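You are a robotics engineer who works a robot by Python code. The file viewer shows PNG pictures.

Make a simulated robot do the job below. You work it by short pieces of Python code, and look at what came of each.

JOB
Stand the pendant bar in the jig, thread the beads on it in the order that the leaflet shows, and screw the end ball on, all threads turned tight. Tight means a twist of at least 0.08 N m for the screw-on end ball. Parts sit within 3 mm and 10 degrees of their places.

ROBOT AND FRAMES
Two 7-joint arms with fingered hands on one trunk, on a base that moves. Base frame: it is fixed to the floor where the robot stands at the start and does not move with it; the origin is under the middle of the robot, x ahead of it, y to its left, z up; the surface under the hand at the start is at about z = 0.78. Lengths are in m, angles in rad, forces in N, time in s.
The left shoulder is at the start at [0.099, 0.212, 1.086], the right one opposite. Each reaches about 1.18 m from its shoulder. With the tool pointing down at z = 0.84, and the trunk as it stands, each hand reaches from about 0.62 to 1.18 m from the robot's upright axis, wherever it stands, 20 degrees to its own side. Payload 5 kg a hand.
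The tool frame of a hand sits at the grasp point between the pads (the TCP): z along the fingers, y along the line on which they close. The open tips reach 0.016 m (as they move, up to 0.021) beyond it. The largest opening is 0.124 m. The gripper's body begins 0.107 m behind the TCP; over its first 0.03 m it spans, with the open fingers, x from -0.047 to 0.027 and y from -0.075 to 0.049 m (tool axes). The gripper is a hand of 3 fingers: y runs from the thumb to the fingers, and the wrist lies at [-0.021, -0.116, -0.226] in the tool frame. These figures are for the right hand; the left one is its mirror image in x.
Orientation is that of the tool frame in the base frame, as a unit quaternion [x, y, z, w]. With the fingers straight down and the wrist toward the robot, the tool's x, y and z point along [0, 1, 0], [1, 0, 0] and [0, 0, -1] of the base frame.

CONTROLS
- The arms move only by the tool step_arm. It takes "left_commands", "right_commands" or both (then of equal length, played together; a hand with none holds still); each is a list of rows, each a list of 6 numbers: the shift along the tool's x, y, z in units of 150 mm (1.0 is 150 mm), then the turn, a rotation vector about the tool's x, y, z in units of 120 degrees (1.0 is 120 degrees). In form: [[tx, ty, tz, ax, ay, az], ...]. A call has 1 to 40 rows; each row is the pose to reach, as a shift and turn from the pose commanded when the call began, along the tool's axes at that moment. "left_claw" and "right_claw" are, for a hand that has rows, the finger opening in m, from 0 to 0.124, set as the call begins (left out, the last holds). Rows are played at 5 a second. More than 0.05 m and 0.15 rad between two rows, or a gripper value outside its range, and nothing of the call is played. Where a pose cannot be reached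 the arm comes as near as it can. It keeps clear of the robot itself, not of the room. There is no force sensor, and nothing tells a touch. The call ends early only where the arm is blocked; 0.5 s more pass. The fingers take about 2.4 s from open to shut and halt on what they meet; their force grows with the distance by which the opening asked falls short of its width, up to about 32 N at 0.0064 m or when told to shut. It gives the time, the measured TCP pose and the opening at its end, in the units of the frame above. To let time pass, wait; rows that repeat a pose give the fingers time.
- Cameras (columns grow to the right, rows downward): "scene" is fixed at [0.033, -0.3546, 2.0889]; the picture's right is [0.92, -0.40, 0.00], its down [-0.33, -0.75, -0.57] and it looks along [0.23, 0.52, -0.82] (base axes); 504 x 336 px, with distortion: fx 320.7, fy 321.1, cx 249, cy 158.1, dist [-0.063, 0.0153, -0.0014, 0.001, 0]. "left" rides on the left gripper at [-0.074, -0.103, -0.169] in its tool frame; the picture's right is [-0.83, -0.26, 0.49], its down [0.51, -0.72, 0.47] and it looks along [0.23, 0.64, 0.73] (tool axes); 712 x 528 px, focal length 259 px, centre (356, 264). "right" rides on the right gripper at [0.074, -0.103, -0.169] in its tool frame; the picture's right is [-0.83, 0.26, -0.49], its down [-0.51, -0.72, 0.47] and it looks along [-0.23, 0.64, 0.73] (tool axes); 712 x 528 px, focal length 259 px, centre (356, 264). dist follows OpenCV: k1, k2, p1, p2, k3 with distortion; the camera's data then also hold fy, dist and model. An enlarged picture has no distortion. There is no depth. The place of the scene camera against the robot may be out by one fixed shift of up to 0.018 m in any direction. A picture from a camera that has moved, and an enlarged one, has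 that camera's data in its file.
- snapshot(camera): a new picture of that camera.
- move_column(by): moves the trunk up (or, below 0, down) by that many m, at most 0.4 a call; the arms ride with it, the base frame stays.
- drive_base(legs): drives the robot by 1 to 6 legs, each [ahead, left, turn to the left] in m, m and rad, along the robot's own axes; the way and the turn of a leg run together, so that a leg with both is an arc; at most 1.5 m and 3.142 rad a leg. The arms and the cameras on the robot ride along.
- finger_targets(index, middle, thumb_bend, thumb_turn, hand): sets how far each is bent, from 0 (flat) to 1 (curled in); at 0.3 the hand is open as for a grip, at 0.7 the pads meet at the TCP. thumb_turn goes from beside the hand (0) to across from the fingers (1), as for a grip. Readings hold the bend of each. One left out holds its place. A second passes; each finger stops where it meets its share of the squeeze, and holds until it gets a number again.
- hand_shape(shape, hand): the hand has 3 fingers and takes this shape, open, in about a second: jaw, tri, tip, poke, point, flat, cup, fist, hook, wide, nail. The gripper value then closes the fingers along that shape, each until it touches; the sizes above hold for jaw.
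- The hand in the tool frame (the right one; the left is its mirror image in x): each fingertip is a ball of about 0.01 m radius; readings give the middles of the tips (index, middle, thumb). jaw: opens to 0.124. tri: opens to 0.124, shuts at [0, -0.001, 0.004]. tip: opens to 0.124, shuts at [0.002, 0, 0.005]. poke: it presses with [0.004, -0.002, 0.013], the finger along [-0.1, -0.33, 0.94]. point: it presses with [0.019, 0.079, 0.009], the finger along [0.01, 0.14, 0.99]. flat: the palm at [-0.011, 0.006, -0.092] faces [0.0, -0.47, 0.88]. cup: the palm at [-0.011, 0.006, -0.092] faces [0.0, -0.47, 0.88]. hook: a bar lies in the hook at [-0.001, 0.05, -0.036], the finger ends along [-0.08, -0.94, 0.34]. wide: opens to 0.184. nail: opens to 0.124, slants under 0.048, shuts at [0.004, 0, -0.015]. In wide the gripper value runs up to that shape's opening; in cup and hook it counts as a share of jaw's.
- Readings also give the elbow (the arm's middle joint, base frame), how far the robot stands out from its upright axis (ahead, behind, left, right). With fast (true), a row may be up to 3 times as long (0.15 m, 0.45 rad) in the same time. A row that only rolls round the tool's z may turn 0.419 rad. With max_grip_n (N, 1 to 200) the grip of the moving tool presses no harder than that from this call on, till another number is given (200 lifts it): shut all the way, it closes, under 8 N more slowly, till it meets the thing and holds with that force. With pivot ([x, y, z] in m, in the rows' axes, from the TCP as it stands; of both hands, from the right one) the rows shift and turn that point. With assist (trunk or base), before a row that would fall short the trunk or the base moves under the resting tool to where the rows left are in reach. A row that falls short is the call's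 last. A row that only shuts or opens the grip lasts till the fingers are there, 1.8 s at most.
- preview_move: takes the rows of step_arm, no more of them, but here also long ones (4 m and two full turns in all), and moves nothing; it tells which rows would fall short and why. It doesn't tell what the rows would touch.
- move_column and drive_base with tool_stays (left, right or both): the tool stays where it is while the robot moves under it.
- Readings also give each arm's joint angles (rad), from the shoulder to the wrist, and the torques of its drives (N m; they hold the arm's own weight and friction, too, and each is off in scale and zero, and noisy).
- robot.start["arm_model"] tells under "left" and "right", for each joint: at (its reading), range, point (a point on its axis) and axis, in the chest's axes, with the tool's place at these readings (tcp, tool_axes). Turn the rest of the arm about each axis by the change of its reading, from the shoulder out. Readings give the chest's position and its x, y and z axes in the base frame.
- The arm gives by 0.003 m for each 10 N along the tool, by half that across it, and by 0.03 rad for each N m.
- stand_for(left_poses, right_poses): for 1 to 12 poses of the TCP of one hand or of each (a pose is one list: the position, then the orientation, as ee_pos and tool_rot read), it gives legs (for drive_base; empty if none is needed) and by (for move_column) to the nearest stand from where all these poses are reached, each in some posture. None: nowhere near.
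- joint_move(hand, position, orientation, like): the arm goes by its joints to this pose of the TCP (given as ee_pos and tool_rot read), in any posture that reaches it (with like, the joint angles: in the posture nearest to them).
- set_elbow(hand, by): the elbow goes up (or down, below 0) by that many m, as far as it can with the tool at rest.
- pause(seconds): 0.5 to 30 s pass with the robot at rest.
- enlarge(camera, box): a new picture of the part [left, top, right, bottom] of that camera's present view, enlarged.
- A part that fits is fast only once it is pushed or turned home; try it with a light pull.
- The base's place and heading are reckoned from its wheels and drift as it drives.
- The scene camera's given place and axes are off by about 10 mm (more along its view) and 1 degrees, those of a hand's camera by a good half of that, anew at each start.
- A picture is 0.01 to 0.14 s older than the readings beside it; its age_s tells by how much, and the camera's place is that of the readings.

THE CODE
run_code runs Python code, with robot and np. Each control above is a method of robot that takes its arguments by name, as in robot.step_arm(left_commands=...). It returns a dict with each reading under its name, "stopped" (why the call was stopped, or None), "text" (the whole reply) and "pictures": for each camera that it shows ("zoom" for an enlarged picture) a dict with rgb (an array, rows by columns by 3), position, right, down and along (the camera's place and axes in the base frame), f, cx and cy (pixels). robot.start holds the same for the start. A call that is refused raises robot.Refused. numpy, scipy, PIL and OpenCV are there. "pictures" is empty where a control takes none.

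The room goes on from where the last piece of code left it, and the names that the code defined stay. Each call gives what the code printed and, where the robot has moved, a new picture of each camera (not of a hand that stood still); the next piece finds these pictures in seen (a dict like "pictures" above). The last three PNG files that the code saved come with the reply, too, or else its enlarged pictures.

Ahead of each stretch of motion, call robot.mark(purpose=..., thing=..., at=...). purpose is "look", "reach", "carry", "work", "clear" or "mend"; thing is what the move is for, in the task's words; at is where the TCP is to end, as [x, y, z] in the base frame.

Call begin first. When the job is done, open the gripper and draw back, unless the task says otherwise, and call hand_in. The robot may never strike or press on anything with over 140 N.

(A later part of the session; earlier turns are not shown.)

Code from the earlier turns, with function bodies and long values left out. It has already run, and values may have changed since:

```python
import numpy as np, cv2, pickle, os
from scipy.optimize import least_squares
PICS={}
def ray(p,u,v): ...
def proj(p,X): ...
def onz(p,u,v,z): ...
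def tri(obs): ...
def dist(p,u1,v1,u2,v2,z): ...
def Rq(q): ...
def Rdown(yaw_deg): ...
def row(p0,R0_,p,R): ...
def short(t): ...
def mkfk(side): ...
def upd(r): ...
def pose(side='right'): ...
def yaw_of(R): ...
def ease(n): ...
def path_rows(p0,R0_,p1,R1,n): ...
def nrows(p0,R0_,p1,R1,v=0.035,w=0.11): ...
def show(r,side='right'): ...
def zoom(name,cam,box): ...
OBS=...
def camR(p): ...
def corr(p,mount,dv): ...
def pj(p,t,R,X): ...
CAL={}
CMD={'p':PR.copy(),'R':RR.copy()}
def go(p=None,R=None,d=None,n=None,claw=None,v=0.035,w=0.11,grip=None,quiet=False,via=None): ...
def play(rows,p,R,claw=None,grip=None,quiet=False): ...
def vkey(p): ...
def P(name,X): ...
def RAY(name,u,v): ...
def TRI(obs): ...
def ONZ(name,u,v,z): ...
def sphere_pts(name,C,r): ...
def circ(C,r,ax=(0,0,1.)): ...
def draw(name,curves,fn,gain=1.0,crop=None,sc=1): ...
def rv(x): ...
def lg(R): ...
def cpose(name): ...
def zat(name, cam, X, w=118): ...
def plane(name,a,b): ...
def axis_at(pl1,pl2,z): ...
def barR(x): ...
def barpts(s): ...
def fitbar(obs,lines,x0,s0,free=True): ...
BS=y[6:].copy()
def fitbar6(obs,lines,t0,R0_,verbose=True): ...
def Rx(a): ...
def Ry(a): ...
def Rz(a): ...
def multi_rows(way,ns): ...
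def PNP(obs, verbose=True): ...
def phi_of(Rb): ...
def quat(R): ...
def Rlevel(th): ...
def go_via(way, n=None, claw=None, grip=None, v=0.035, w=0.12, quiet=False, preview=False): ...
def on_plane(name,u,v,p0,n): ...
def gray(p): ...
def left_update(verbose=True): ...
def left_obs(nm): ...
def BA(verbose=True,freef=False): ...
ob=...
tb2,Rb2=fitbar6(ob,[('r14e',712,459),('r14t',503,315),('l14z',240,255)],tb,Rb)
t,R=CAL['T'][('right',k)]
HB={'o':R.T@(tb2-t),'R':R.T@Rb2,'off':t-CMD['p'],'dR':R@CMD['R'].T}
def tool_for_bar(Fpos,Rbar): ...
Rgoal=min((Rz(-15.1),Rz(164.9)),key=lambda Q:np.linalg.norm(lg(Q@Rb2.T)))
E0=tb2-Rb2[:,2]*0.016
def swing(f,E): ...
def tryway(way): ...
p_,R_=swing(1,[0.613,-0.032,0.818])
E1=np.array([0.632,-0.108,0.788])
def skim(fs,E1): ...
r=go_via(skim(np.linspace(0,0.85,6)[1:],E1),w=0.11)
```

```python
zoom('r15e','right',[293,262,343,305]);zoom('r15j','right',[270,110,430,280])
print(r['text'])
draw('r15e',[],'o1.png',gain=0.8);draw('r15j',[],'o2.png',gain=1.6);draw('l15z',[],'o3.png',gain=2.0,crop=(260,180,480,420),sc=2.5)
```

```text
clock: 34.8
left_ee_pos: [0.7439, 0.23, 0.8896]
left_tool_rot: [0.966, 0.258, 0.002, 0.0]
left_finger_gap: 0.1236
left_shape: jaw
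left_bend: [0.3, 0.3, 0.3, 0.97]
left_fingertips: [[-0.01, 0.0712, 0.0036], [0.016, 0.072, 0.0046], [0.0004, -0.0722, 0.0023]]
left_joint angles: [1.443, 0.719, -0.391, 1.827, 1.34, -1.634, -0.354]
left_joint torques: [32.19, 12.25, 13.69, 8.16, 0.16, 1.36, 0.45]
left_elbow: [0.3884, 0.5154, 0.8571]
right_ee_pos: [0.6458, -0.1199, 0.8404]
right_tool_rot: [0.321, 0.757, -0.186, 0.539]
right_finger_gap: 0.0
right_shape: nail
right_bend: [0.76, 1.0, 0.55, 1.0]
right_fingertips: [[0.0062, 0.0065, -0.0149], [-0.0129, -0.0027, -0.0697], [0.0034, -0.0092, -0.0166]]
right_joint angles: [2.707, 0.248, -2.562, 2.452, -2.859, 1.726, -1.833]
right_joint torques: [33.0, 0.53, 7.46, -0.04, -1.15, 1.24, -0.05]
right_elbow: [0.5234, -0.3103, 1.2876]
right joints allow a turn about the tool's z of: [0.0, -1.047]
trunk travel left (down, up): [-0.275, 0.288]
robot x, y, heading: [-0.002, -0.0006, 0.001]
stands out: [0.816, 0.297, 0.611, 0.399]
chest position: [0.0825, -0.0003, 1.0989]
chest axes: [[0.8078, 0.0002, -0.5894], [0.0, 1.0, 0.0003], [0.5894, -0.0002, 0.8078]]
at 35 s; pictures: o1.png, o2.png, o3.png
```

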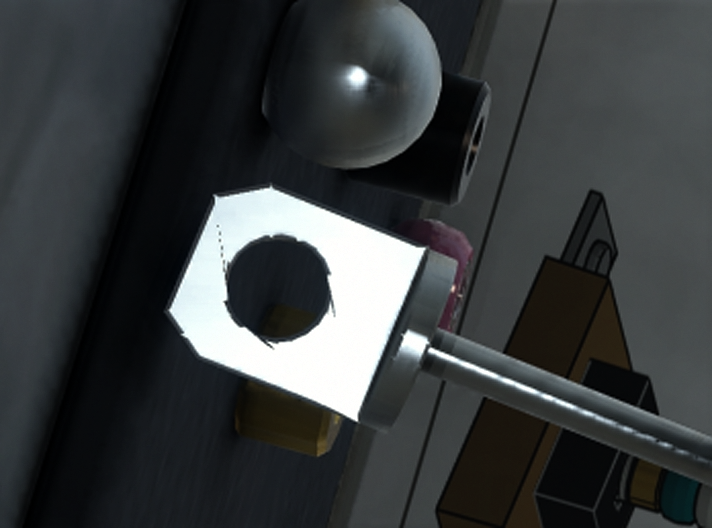

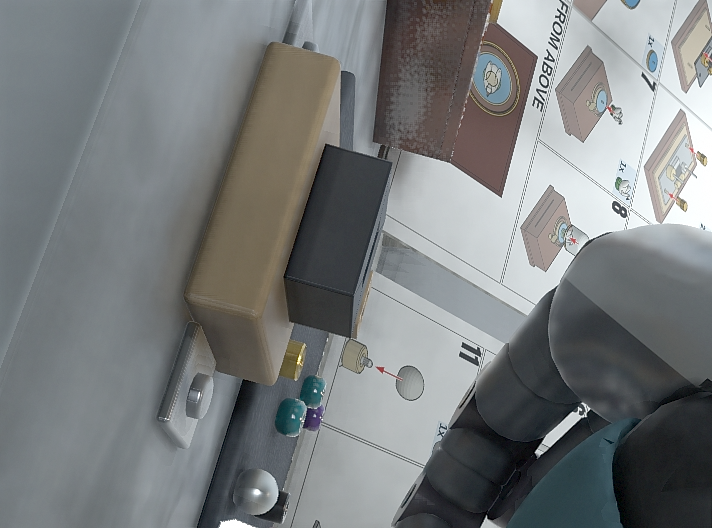

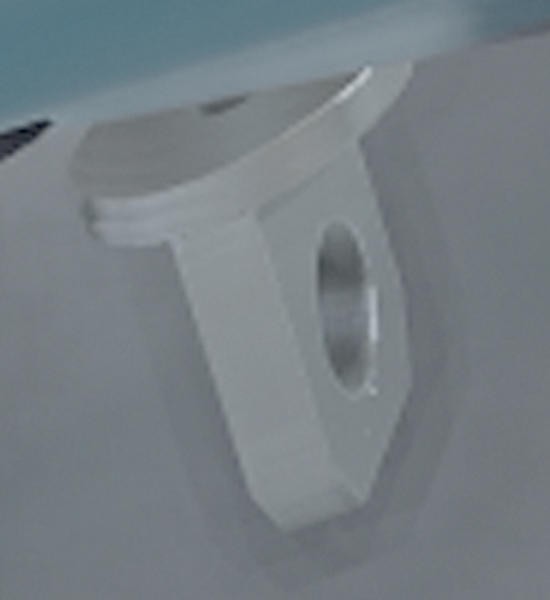

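```python
SL=np.mean([CAL['X'][j] for j in ('j1','j2','j3','j4')],0);print(SL)
way=[swing(0.86,[0.630,-0.10,0.819]),swing(0.95,[0.620,-0.06,0.824]),swing(1,[SL[0],SL[1],SL[2]+0.007])]
way=[(a,b,2) for a,b in way]
tryway(way)
pv,rows=go_via(way,preview=True,w=0.11)
if 'would fall short' not in pv['text']:
    robot.mark(purpose='carry',thing='pendant bar',at=[0.62,-0.037,0.85])
    r=go_via(way,w=0.11)
    left_update()
    zat('r16z','right',SL+[0,0,0.01],w=75)
    zat('l16z','left',SL+[0,0,0.008],w=62)
    zat('l16t','left',SL+[0,0,0.05],w=170)
```

```text
[ 0.6135 -0.0321  0.8122]
7 every row is in reach
t 36.6 stopped None right pos [0.6201, -0.0379, 0.8722] yaw 48.15 z-axis [ 0.7439 -0.6524 -0.1448] gap 0.0
  tips [[0.0062, 0.0065, -0.0149], [-0.0129, -0.0027, -0.0697], [0.0034, -0.0092, -0.0166]] bend [0.76, 1.0, 0.55, 1.0] q [2.635, 0.03, -2.421, 2.41, -2.738, 2.012, -1.922]
  cmd [ 0.6201 -0.0373  0.8723] meas-cmd [-0.     -0.0006 -0.0001]
left 26 pts, shift px [-0.742  -2.4487] [-0.0001  0.0008 -0.0003  0.0001  0.0007  0.0003] med res 0.20
at 37 s; pictures: scene, right, 181_zoom.png, 182_zoom.png, 183_zoom.png
```

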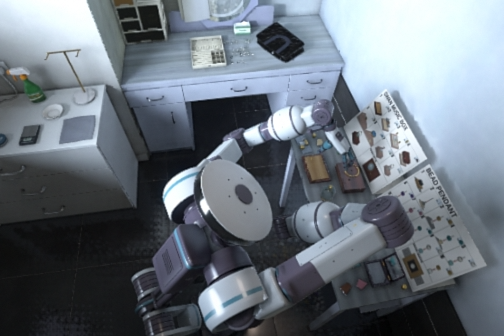

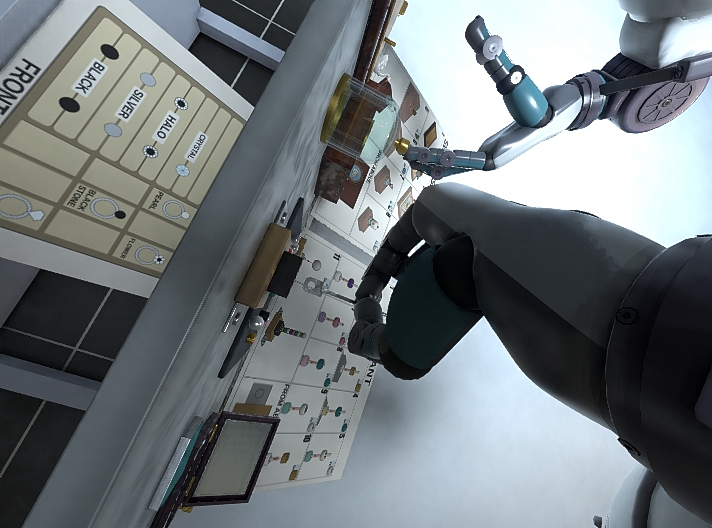

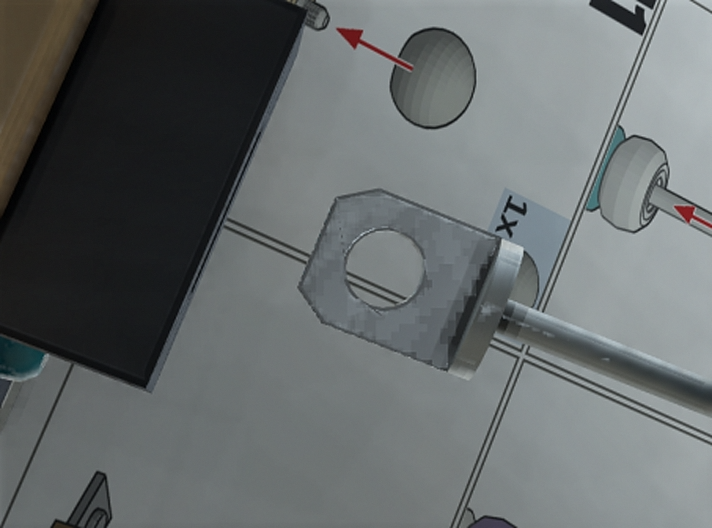

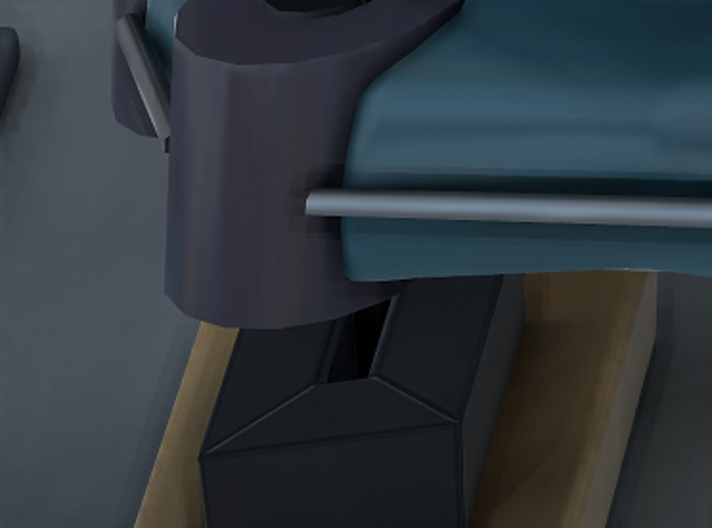

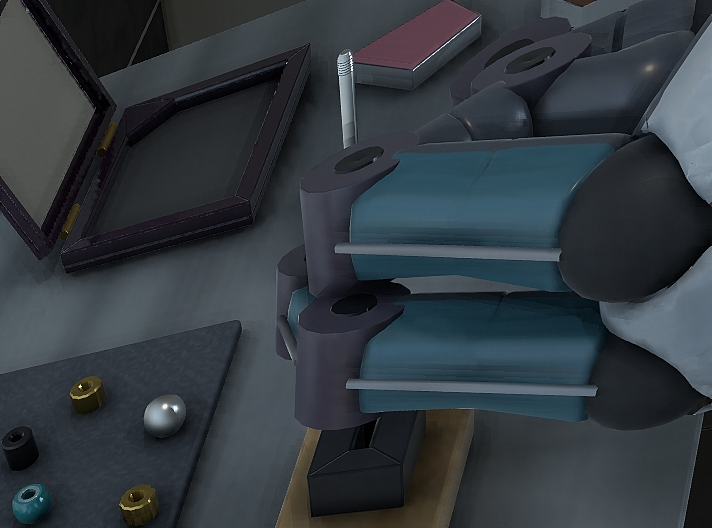

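```python
zoom('r16j','right',[232,215,352,345]);zoom('r16k','right',[255,245,315,305]);zoom('l16u','left',[495,15,545,55]);zoom('r16e','right',[293,262,343,305])
zoom('l16j','left',[485,125,545,170])
draw('r16j',[],'o1.png',gain=1.7);draw('r16k',[],'o2.png',gain=2.2);draw('l16j',[],'o3.png',gain=2.2)
```

```text
at 37 s; pictures: o1.png, o2.png, o3.png
```

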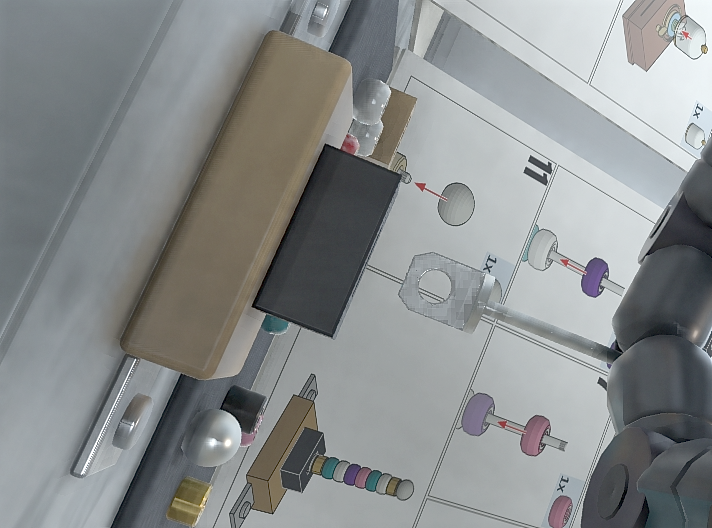

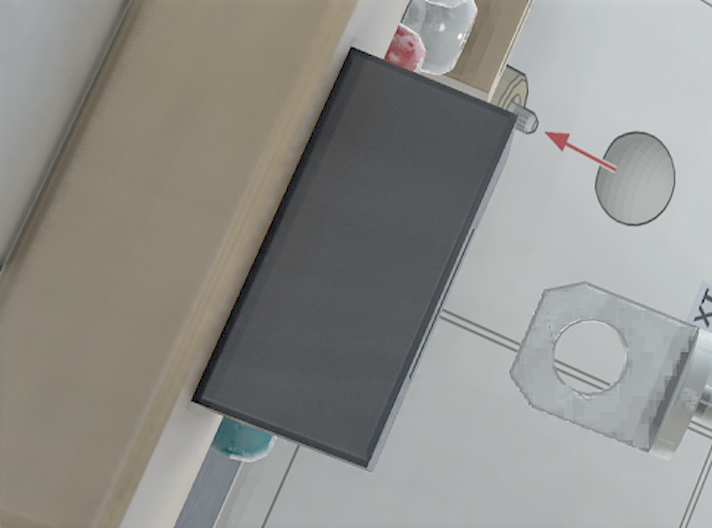

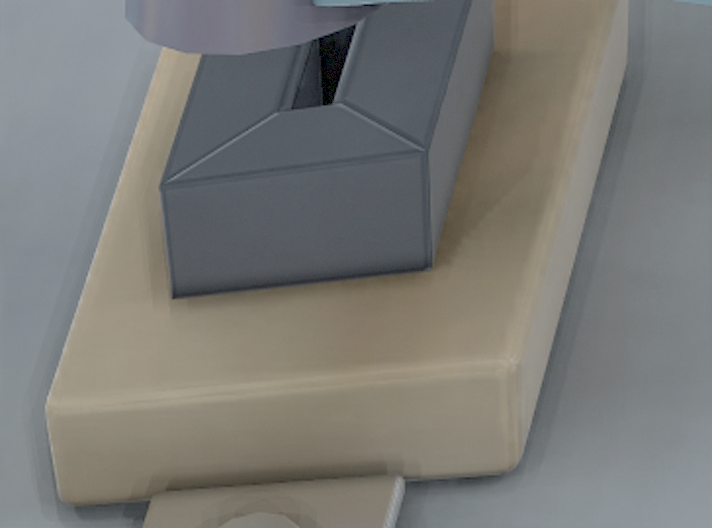

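```python
draw('l16u',[],'o1.png',gain=1.2);draw('r16e',[],'o2.png',gain=1.2)
```

```text
at 37 s; pictures: o1.png, o2.png
```

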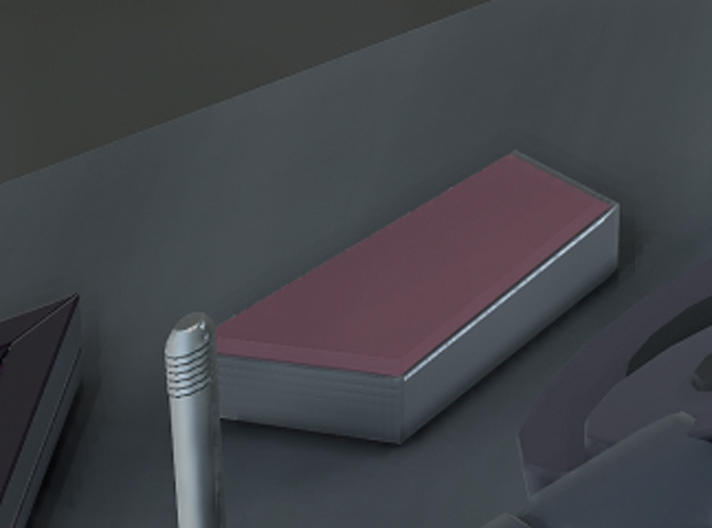

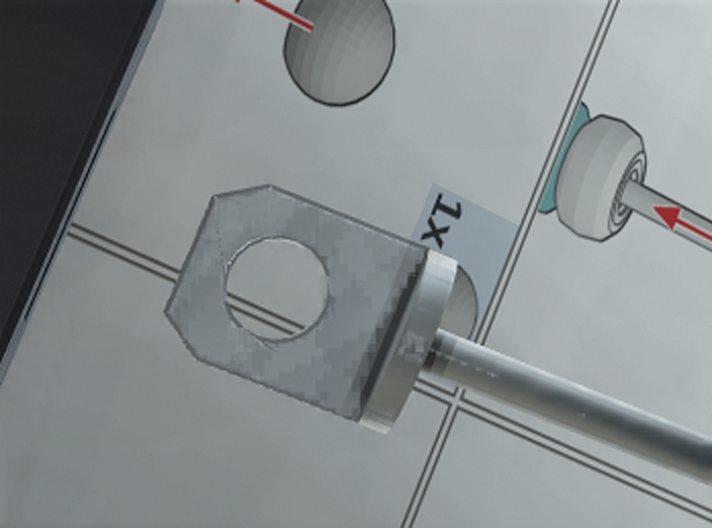

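```python
print('left check',P('l16j',CAL['X']['j2']),P('l16j',CAL['X']['j1']),'seen (161,187) (428,150)')
def jointfit(sets,hj=0.0145):
    ks=[s['k'] for s in sets];pri=[]
    for s in sets:
        n0=next(iter(s['lm']));CAL['pose'].pop(('right',s['k']),None);pri.append(cpose(n0))
    tM,RM=CAL['M'];o0=RM.T@(HB['o']-tM);Q0=RM.T@HB['R'];pt=barpts(BS)
    def un(x):
        cams=[(pri[i][0]+x[7+6*i:10+6*i],rv(x[10+6*i:13+6*i])@pri[i][1]) for i in range(len(sets))]
        return o0+x[:3],rv(x[3:6])@Q0,cams
    def res(x):
        o,Q,cams=un(x);out=[x[6:7]/0.001]
        for i,s in enumerate(sets):
            t,R=cams[i];out+=[x[7+6*i:10+6*i]/0.0015,x[10+6*i:13+6*i]/0.003]
            def pr(n,X): return pj(PICS[n],t,R,X) if PICS[n]['cam']=='right' else P(n,X)
            w=lambda n:1555/max(PICS[n]['f'],1555)
            for n,ob in s['lm'].items():
                for l,uv in ob.items():
                    X=CAL['X'][l[:-1]]-[0,0,hj+x[6]] if (l[0]=='j' and l[-1]=='b') else CAL['X'][l]
                    out.append((pr(n,X)-uv)*w(n)/1.5)
            F=t+R@o;B=R@Q
            for n,l,u,v in s['bar']: out.append((pr(n,F+B@pt[l])-[u,v])*w(n))
            for n,u,v in s['line']:
                a,b=pr(n,F),pr(n,F+B@pt['top']);dd=(b-a)/np.linalg.norm(b-a);e=np.array([u,v])-a
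                out.append([(dd[0]*e[1]-dd[1]*e[0])*w(n)])
        return np.concatenate(out)
    s_=least_squares(res,np.zeros(7+6*len(sets)),x_scale=0.001,loss='soft_l1',f_scale=2)
    o,Q,cams=un(s_.x);print('x',s_.x);print('res',np.round(s_.fun,1))
    J=s_.jac;C=np.linalg.inv(J.T@J)
    for s,c in zip(sets,cams):
        CAL['pose'][('right',s['k'])]=c;Rt=c[1]@RM.T;CAL['T'][('right',s['k'])]=(c[0]-Rt@tM,Rt)
    def E(x):
        o,Q,cams=un(x);t,R=cams[-1];return t+R@o-(R@Q)[:,2]*0.016
    Jx=np.array([(E(s_.x+1e-6*e)-E(s_.x))/1e-6 for e in np.eye(len(s_.x))]).T
    print('eye end sigma',np.sqrt(np.diag(Jx@C@Jx.T)))
    t,R=cams[-1];HB['oc']=o;HB['Qc']=Q
    return t+R@o,R@Q
SETS=[dict(k=18,lm={'r14j':OBS['r14j']},bar=ob,line=[('r14e',712,459),('r14t',503,315),('l14z',240,255)]),
dict(k=19,lm={'r15j':dict(j1=(391,161),j4=(356,296),j3=(353,339),ball=(255,492),j1b=(327,144),j4b=(285,277),j3b=(290,321)),'r15e':dict(ball=(352,78))},
 bar=[('r15e','B+n',216,198),('r15e','B-n',169,311),('r15e','U+n',271,186),('r15e','U-n',200,358),('l15z','T+f',328.8,276),('l15z','T+n',362.8,267.2),('l15z','U+f',360,378.8),('l15z','B+f',373.2,392.8),('l15z','B+n',406,381.2),('l15z','B-n',424.8,331.2),('l15t','top',283,43)],line=[('r15e',712,461),('r15t',538,331),('l15t',297,104)]),
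dict(k=20,lm={'r16k':dict(j1=(517,114),j4=(368,467),j1b=(353,48),j4b=(192,401)),'r16j':dict(ball=(211,437))},
 bar=[('r16e','B+n',216,198),('r16e','B-n',168,311),('r16e','U+n',271,186),('r16e','U-n',200,358),('l16u','top',192,321)],line=[('r16e',712,461),('l16u',199,527)])]
print([PICS[n]['k'] for n in ('r14j','r15j','r16k')])
Fb,Qb=jointfit(SETS)
Eb=Fb-Qb[:,2]*0.016
print('axis',Qb[:,2],'yaw',np.degrees(np.arctan2(Qb[1,0],Qb[0,0])),'eye end - slot',Eb-SL,'in slot axes',Rz(-15.1).T@(Eb-SL))
print('tool',CAL['T'][('right',20)][0]-CMD['p'])
```

```text
left check [161.1651 182.2107] [426.7326 147.9062] seen (161,187) (428,150)
[18, 19, 20]
x [ 0.0001  0.0001  0.0004  0.0037  0.0072  0.0008  0.0002 -0.0014  0.0007  0.0013  0.002  -0.0005 -0.0028  0.0005 -0.0008  0.0008  0.0025 -0.0027  0.0021
  0.001   0.0001  0.0012  0.0023 -0.0031  0.0012]
res [ 0.2 -0.9  0.5  0.8  0.7 -0.2 -0.9  0.1  0.7 -0.1  0.6 -0.7 -0.8  0.6 -0.4  0.2 -0.   0.5  0.1  0.7 -0.3  1.1 -1.1 -0.3  1.9  1.6 -0.2  0.8  2.1  0.9  0.4
 -0.4 -0.   0.7  0.2 -1.2 -0.   0.  -0.3 -1.4 -0.  -0.6 -0.2 -0.8  0.4 -0.5  0.6  0.8 -0.9  0.7  1.4  1.6 -1.5  0.3 -1.  -1.   0.7 -0.6 -0.2  1.  -0.1  0.6
  0.7  0.1  0.6 -0.9 -0.4 -2.1 -1.8  0.9  0.7 -1.7 -0.6  1.1 -0.4  0.4 -1.5 -0.8 -0.1 -0.6  0.3 -0.2 -0.4  0.2  0.7  0.2 -1.5  0.8  0.3 -0.1 -3.   0.6  0.1
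  0.8  0.8 -1.   0.4  0.4  0.4 -0.7 -0.5 -0.4 -0.2  0.1 -0.1  0.3 -0.5 -0.4 -2.1 -1.3  0.9  0.7 -1.7 -0.6  1.1 -0.6  0.6  0.3 -0.9]
eye end sigma [0.0003 0.0001 0.0001]
axis [-0.0067 -0.0022  1.    ] yaw -14.794897851253527 eye end - slot [ 0.0003 -0.0001  0.008 ] in slot axes [0.0003 0.     0.008 ]
tool [ 0.     -0.0009  0.0012]
at 37 s; pictures: none, as the robot has not moved
```

```python
r=go(d=[-0.0002,0,-0.0068],n=2)
left_update()
zoom('r17k','right',[262,252,322,312]);zoom('l17u','left',[495,15,545,55]);zoom('r17j','right',[232,215,352,345]);zoom('l17j','left',[485,125,545,170])
draw('r17k',[],'o1.png',gain=2.0);draw('l17u',[],'o2.png',gain=1.2);draw('r17j',[],'o3.png',gain=1.7)
```

```text
t 37.2 stopped None right pos [0.6201, -0.0384, 0.8665] yaw 48.15 z-axis [ 0.7439 -0.6524 -0.1448] gap 0.0
  tips [[0.0062, 0.0065, -0.0149], [-0.0129, -0.0027, -0.0697], [0.0034, -0.0092, -0.0166]] bend [0.76, 1.0, 0.55, 1.0] q [2.623, 0.023, -2.429, 2.403, -2.744, 2.018, -1.913]
  cmd [ 0.6199 -0.0373  0.8655] meas-cmd [ 0.0002 -0.0011  0.001 ]
left 25 pts, shift px [-0.1409 -0.6319] [ 0.      0.     -0.0001  0.0002  0.0006  0.0004] med res 0.16
at 37 s; pictures: scene, right, o1.png, o2.png, o3.png
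```

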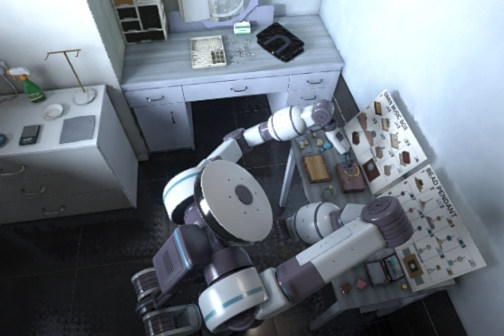

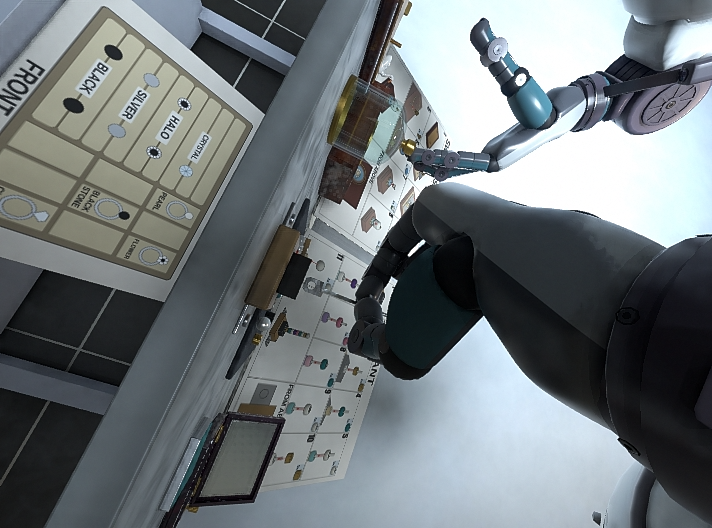

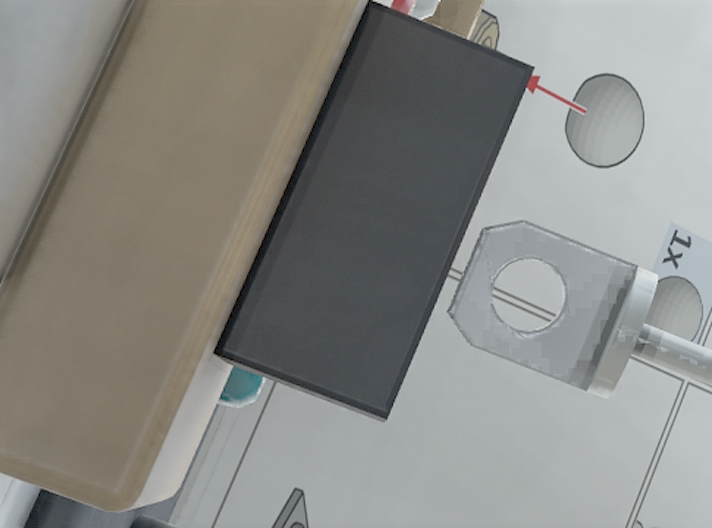

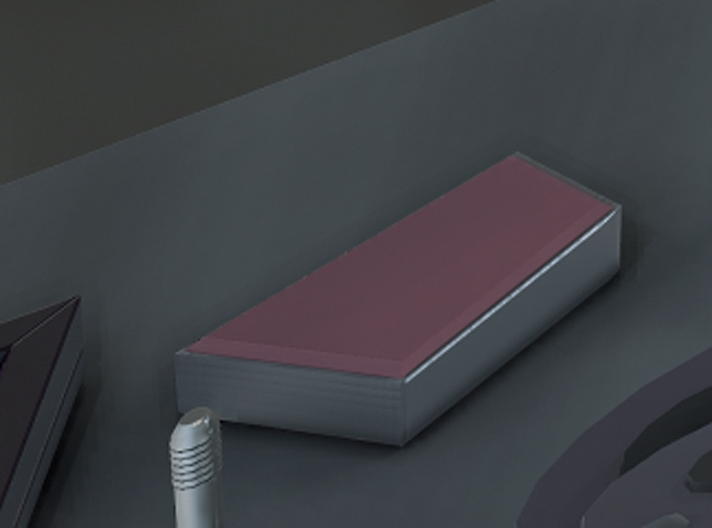

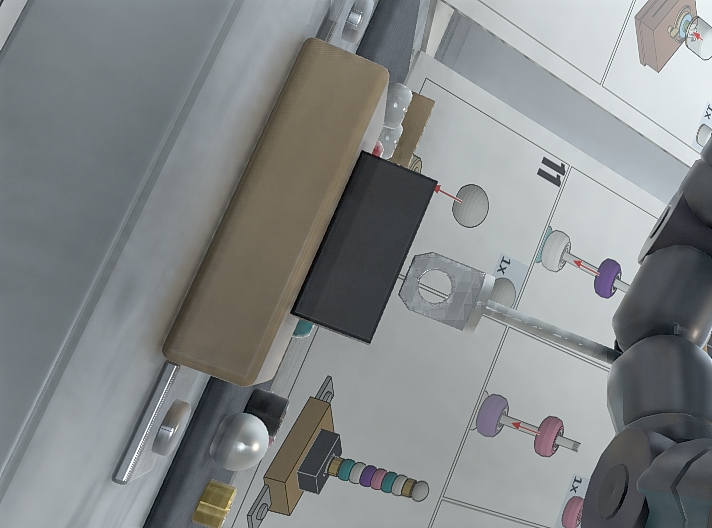

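```python
SETS.append(dict(k=21,lm={'r17k':dict(j1=(534,67),j4=(387,418),j1b=(370,0),j4b=(214,353)),'r17j':dict(ball=(238,442))},
 bar=[('r17k','B+n',484,229),('r17k','B-n',450,312),('r17k','U+n',524,220),('r17k','U-n',474,345),('l17u','top',197,416)],line=[('l17u',197,527)]))
import io,contextlib
with contextlib.redirect_stdout(io.StringIO()) as f_: Fb,Qb=jointfit(SETS)
print(f_.getvalue()[-420:])
Eb=Fb-Qb[:,2]*0.016
print('axis',Qb[:,2],'yaw',np.degrees(np.arctan2(Qb[1,0],Qb[0,0])),'eye end - slot',Eb-SL,'in slot axes',Rz(-15.1).T@(Eb-SL))
```

```text
0.8 -1.5 -0.5  1.2 -0.5  0.4 -1.5 -0.9 -0.2 -0.6  0.2 -0.2 -0.5  0.1  0.7  0.1 -1.4  0.7  0.2 -0.1 -3.2  0.6  0.1
  0.8  0.7 -1.   0.4  0.4  0.5 -0.8 -0.5 -0.4 -0.1  0.2 -0.1  0.3 -0.5 -0.2 -2.  -1.1  1.   0.8 -1.5 -0.5  1.2 -0.6  0.5  0.2 -0.8  0.9 -1.1  0.1  0.6 -0.8
  0.3 -0.2  0.1 -0.4 -0.3 -0.2  0.2 -0.1 -0.1  0.5 -1.   0.1 -1.4 -1.1  0.3  0.7 -0.7 -1.2  0.9 -1.   0.8 -1.4]
eye end sigma [0.0003 0.0001 0.0001]

axis [-0.0087 -0.003   1.    ] yaw -14.906672620086571 eye end - slot [ 0.0006 -0.0015  0.0015] in slot axes [ 0.001  -0.0013  0.0015]
at 37 s; pictures: none, as the robot has not moved
```

```python
r=go(d=[-0.0007,0.0016,-0.0003],n=1)
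left_update()
zoom('r18k','right',[262,250,322,310]);zoom('l18u','left',[495,15,545,55]);zoom('r18j','right',[232,215,352,345])
draw('r18k',[],'o1.png',gain=2.0);draw('l18u',[],'o2.png',gain=1.2);draw('r18j',[],'o3.png',gain=1.7)
```

```text
t 37.8 stopped None right pos [0.6182, -0.037, 0.866] yaw 48.15 z-axis [ 0.7439 -0.6524 -0.1448] gap 0.0
  tips [[0.0062, 0.0065, -0.0149], [-0.0129, -0.0027, -0.0697], [0.0034, -0.0092, -0.0166]] bend [0.76, 1.0, 0.55, 1.0] q [2.623, 0.009, -2.436, 2.396, -2.735, 2.014, -1.901]
  cmd [ 0.6192 -0.0357  0.8652] meas-cmd [-0.001  -0.0013  0.0008]
left 25 pts, shift px [-1.4631 -0.6733] [-0.0002  0.0003 -0.      0.0002  0.0012  0.0003] med res 0.19
at 38 s; pictures: scene, o1.png, o2.png, o3.png
```

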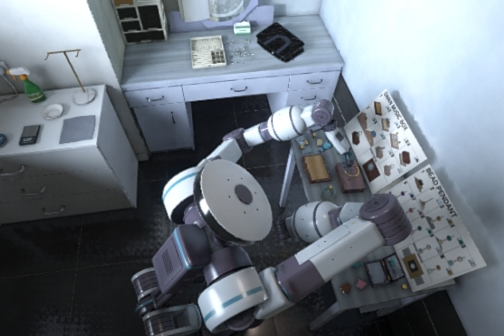

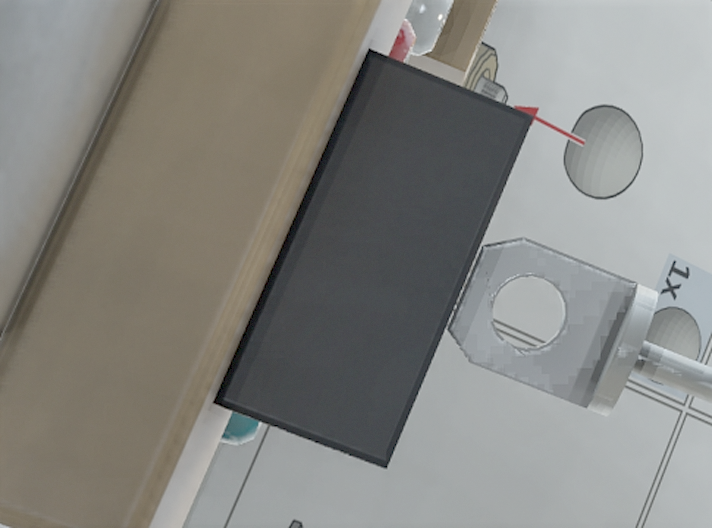

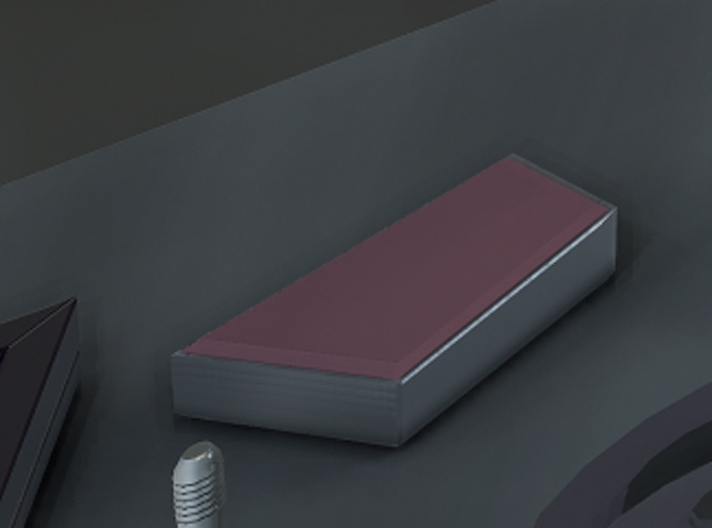

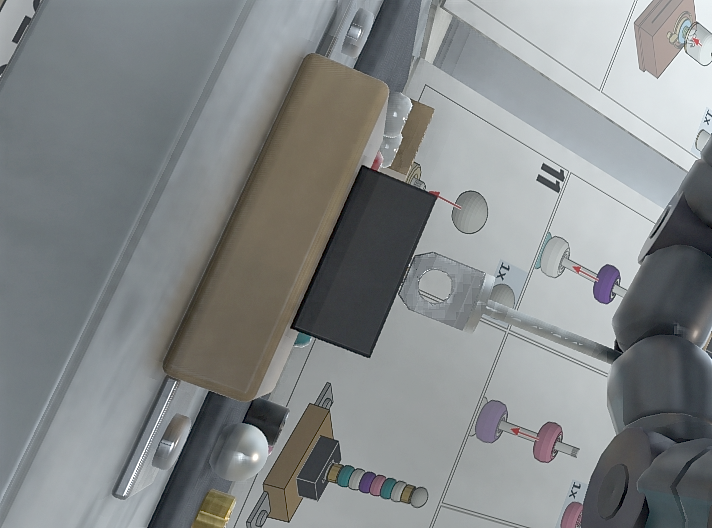

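```python
SETS.append(dict(k=22,lm={'r18k':dict(j1=(534,116),j4=(386,467),j1b=(371,49),j4b=(214,402)),'r18j':dict(ball=(239,452))},
 bar=[('r18k','B+n',484,246),('r18k','B-n',450,330),('r18k','U+n',524,238),('r18k','U-n',474,362),('l18u','top',199,450)],line=[('l18u',198,527)]))
with contextlib.redirect_stdout(io.StringIO()) as f_: Fb,Qb=jointfit(SETS)
print(f_.getvalue()[-220:])
Eb=Fb-Qb[:,2]*0.016
print('axis',Qb[:,2],'yaw',np.degrees(np.arctan2(Qb[1,0],Qb[0,0])),'eye end - slot',Eb-SL,'in slot axes',Rz(-15.1).T@(Eb-SL))
```

```text
3 -0.9  0.3  0.8 -0.6 -1.1  0.9 -1.   0.7 -1.4  0.5 -0.7  1.3  0.4 -0.9  0.2 -0.2  0.1 -0.
 -0.5 -0.4  0.4  0.2 -0.1  0.1 -0.7  0.2 -0.9 -0.9  0.   0.8 -0.9 -1.1  1.4 -1.   0.6 -1.2]
eye end sigma [0.0004 0.0001 0.0001]

axis [-0.0079 -0.0013  1.    ] yaw -15.024119490342432 eye end - slot [0.0003 0.001  0.0006] in slot axes [0.     0.0011 0.0006]
at 38 s; pictures: none, as the robot has not moved
```

```python
r=go(d=[-0.0001,-0.0003,-0.0065],n=3)
left_update()
zoom('r19k','right',[268,252,328,312]);zoom('l19u','left',[495,25,545,65]);zoom('r19e','right',[293,262,343,305])
draw('r19k',[],'o1.png',gain=2.0);draw('l19u',[],'o2.png',gain=1.2);draw('r19e',[],'o3.png',gain=1.2)
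```

```text
t 38.6 stopped None right pos [0.6193, -0.0381, 0.8597] yaw 48.15 z-axis [ 0.7439 -0.6524 -0.1448] gap 0.0
  tips [[0.0062, 0.0065, -0.0149], [-0.0129, -0.0027, -0.0697], [0.0034, -0.0092, -0.0166]] bend [0.76, 1.0, 0.55, 1.0] q [2.616, -0.005, -2.452, 2.389, -2.735, 2.014, -1.88]
  cmd [ 0.6191 -0.036   0.8587] meas-cmd [ 0.0002 -0.0021  0.001 ]
left 24 pts, shift px [-1.0128 -0.4463] [-0.0002  0.0002  0.      0.0001  0.0009  0.0003] med res 0.19
at 39 s; pictures: scene, right, o1.png, o2.png, o3.png
```

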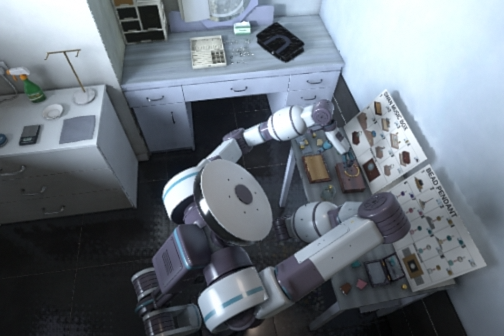

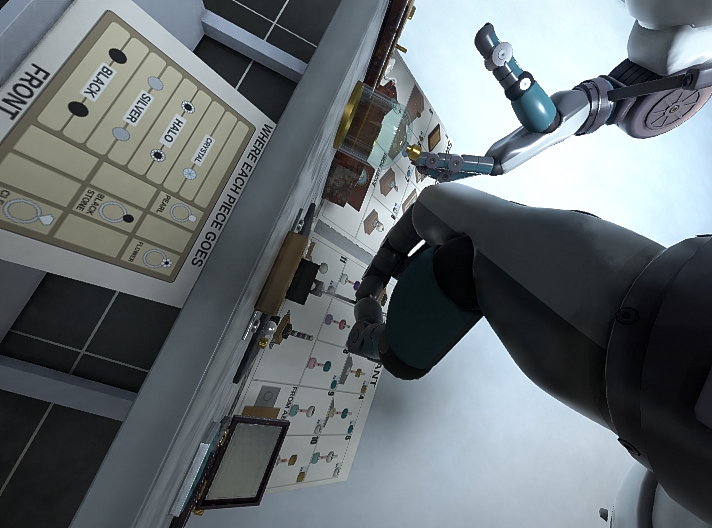

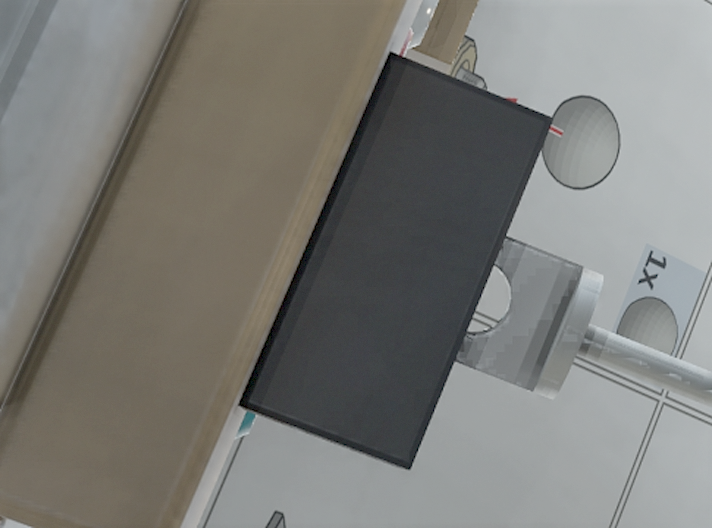

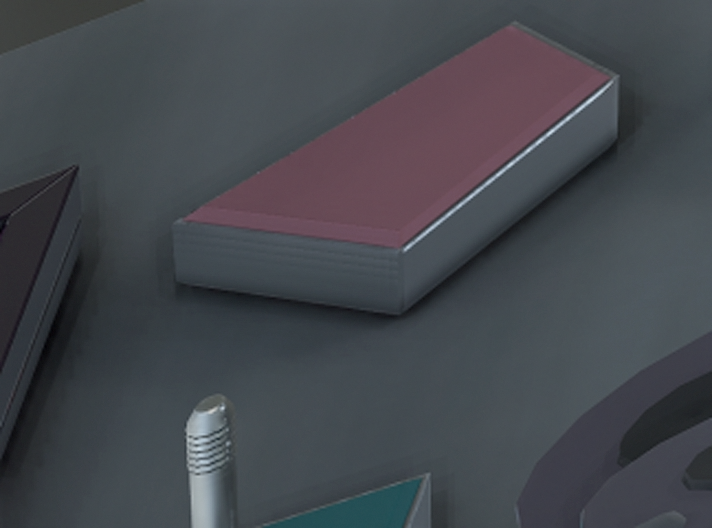

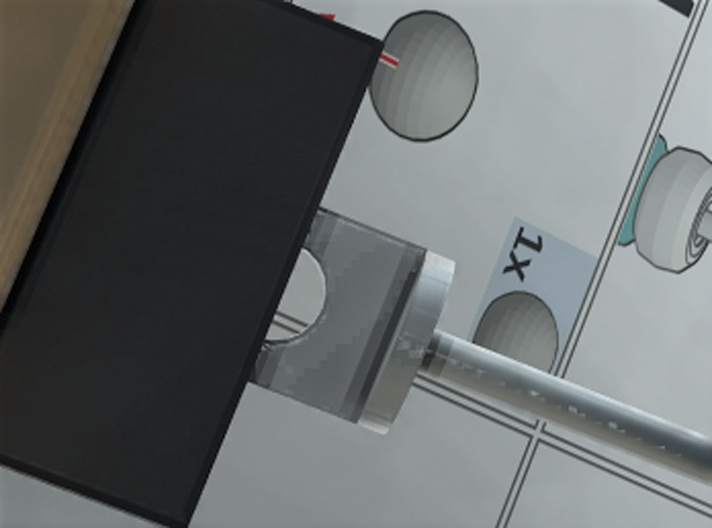

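```python
r=go(d=[0,0.0002,-0.0082],n=3)
left_update()
zoom('r20k','right',[278,255,338,315]);zoom('l20u','left',[495,30,545,70])
draw('r20k',[],'o1.png',gain=2.0);draw('l20u',[],'o2.png',gain=1.2)
```

```text
t 39.7 stopped None right pos [0.6191, -0.0356, 0.8502] yaw 48.34 z-axis [ 0.7458 -0.6501 -0.145 ] gap 0.0
  tips [[0.0062, 0.0065, -0.0149], [-0.0129, -0.0027, -0.0697], [0.0034, -0.0092, -0.0166]] bend [0.76, 1.0, 0.55, 1.0] q [2.623, -0.023, -2.463, 2.386, -2.723, 2.011, -1.861]
  cmd [ 0.6191 -0.0358  0.8505] meas-cmd [-0.      0.0002 -0.0003]
left 22 pts, shift px [ 0.7381 -0.2289] [-0.0002  0.0002 -0.0001 -0.0004 -0.0009  0.0005] med res 0.20
at 40 s; pictures: scene, right, o1.png, o2.png
```

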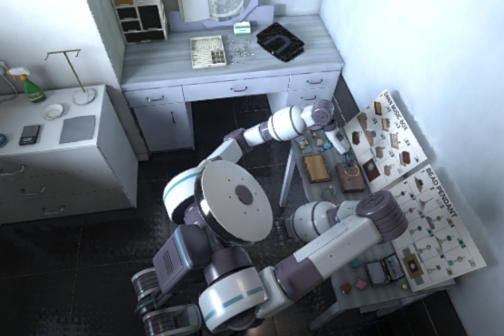

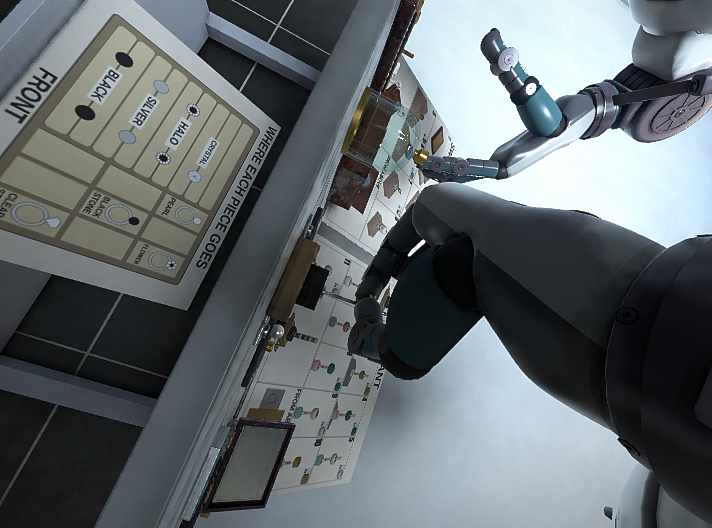

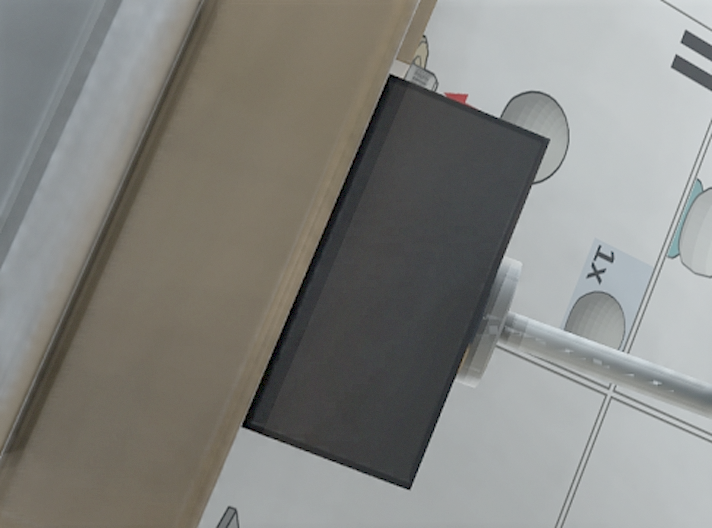

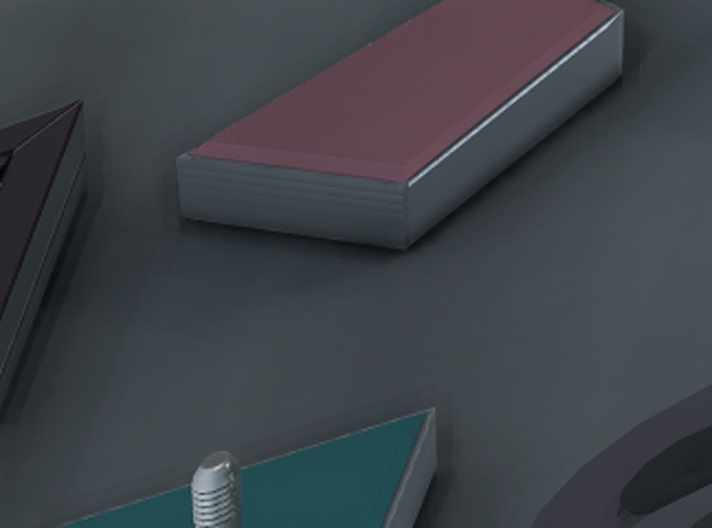

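```python
PIN=np.array([0.0042,-0.0008,0.0])   # middle between the tips in the tool frame (nail shape)
def over(X,yaw,z): 
    R=Rdown(yaw);p=np.array([X[0],X[1],0])-R@PIN;p[2]=z;return p,R
pA,RA=over(CAL['X']['goldA'],22,0.797)
p0,R0_=CMD['p'],CMD['R'];dr=lg(RA@R0_.T)
way=[(p0+[-0.002,0.002,0.03],R0_,1.5),(p0+[-0.002,0.002,0.062],rv(dr*0.12)@R0_,1.5),(np.array([0.655,-0.05,0.925]),rv(dr*0.65)@R0_),(np.array([0.684,-0.062,0.90]),RA),(pA+[0.002,-0.002,0.035],RA),(pA,RA,1.5)]
tryway(way)
pv,rows=go_via(way,preview=True,w=0.11)
if 'would fall short' not in pv['text']:
    robot.mark(purpose='clear',thing='pendant bar',at=[float(x) for x in way[1][0]])
    r=go(n=1,claw=0.021)
    left_update()
    zoom('r21k','right',[278,255,338,315]);zoom('r21t','right',[290,245,420,345]);zoom('l21u','left',[495,30,545,70])
    draw('r21k',[],'o1.png',gain=2.0);draw('l21u',[],'o2.png',gain=1.2);draw('r21t',[],'o3.png',gain=2)
```

```text
20 every row is in reach
t 41.4 stopped None right pos [0.6191, -0.0357, 0.8502] yaw 48.16 z-axis [ 0.7439 -0.6526 -0.1438] gap 0.0208
  tips [[0.0049, 0.021, -0.0134], [-0.0125, -0.0047, -0.0569], [0.0018, -0.0211, -0.0173]] bend [0.72, 0.93, 0.5, 1.0] q [2.623, -0.023, -2.463, 2.386, -2.723, 2.011, -1.861]
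  cmd [ 0.6191 -0.0358  0.8505] meas-cmd [-0.      0.0001 -0.0003]
left 23 pts, shift px [-0.5869 -0.1886] [-0.0001  0.0001  0.0001  0.0001  0.0008  0.0004] med res 0.21
at 41 s; pictures: scene, right, o1.png, o2.png, o3.png
```

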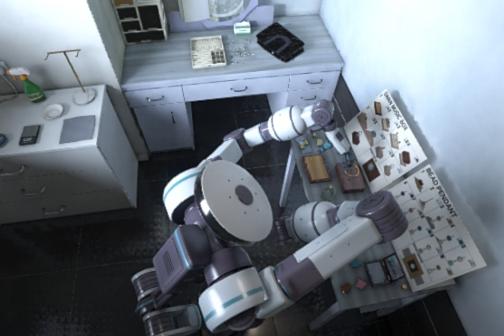

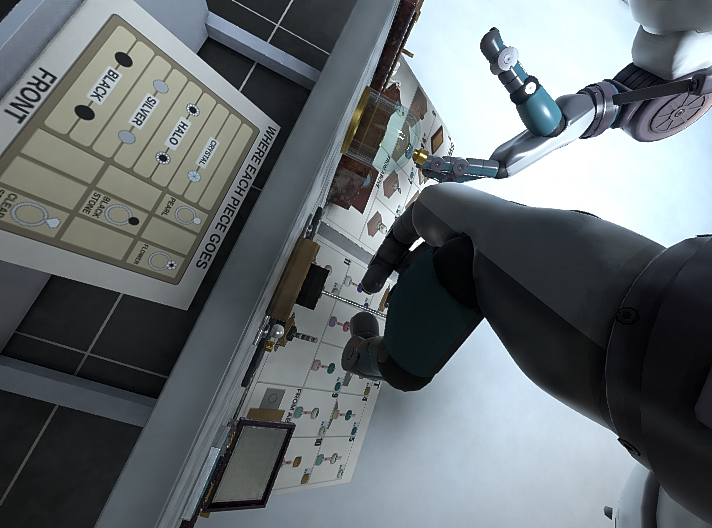

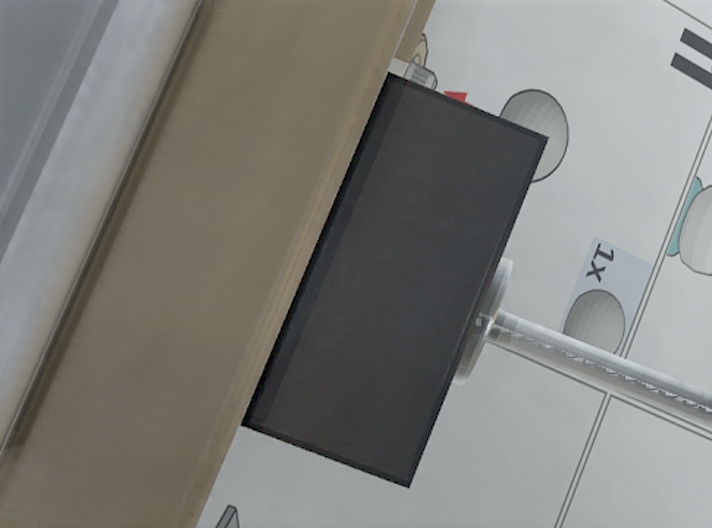

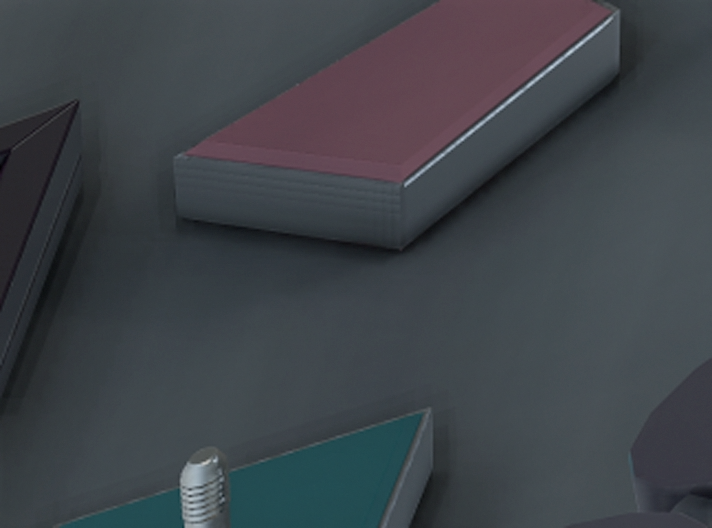

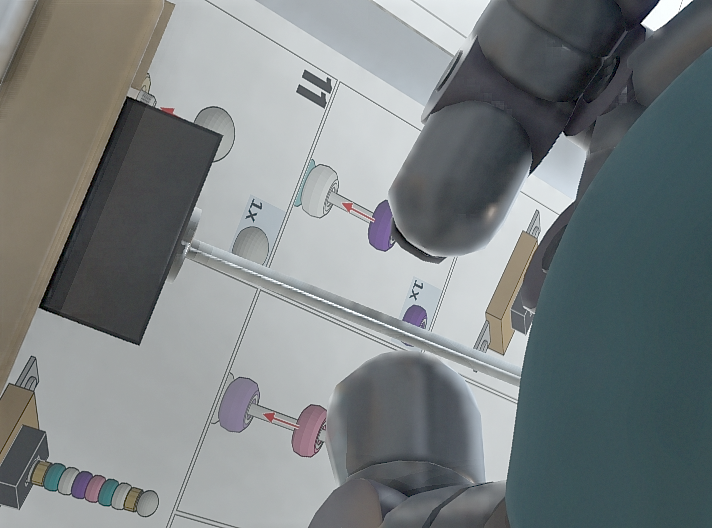

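```python
robot.mark(purpose='reach',thing='gold bead',at=[float(pA[0]),float(pA[1]),0.781])
r=go_via(way,w=0.11)
left_update()
zat('r22t','right',CAL['X']['goldA']+[0,0,0.006],w=118)
zat('l22t','left',CAL['X']['goldA']+[0,0,0.008],w=100)
zoom('r22j','right',[180,180,380,330])
```

```text
t 45.8 stopped None right pos [0.6823, -0.0592, 0.797] yaw 21.86 z-axis [ 0.0078 -0.0028 -1.    ] gap 0.0214
  tips [[0.0049, 0.021, -0.0134], [-0.0125, -0.0047, -0.0569], [0.0029, -0.0211, -0.0166]] bend [0.72, 0.93, 0.5, 1.0] q [2.346, 0.805, -1.89, 2.166, -2.234, 1.028, -1.929]
  cmd [ 0.6822 -0.0594  0.797 ] meas-cmd [0.0001 0.0002 0.    ]
left 19 pts, shift px [-0.0291 -0.5095] [ 0.      0.0001  0.      0.0004 -0.0001 -0.0003] med res 0.16
at 46 s; pictures: scene, right, 224_zoom.png, 225_zoom.png, 226_zoom.png
```

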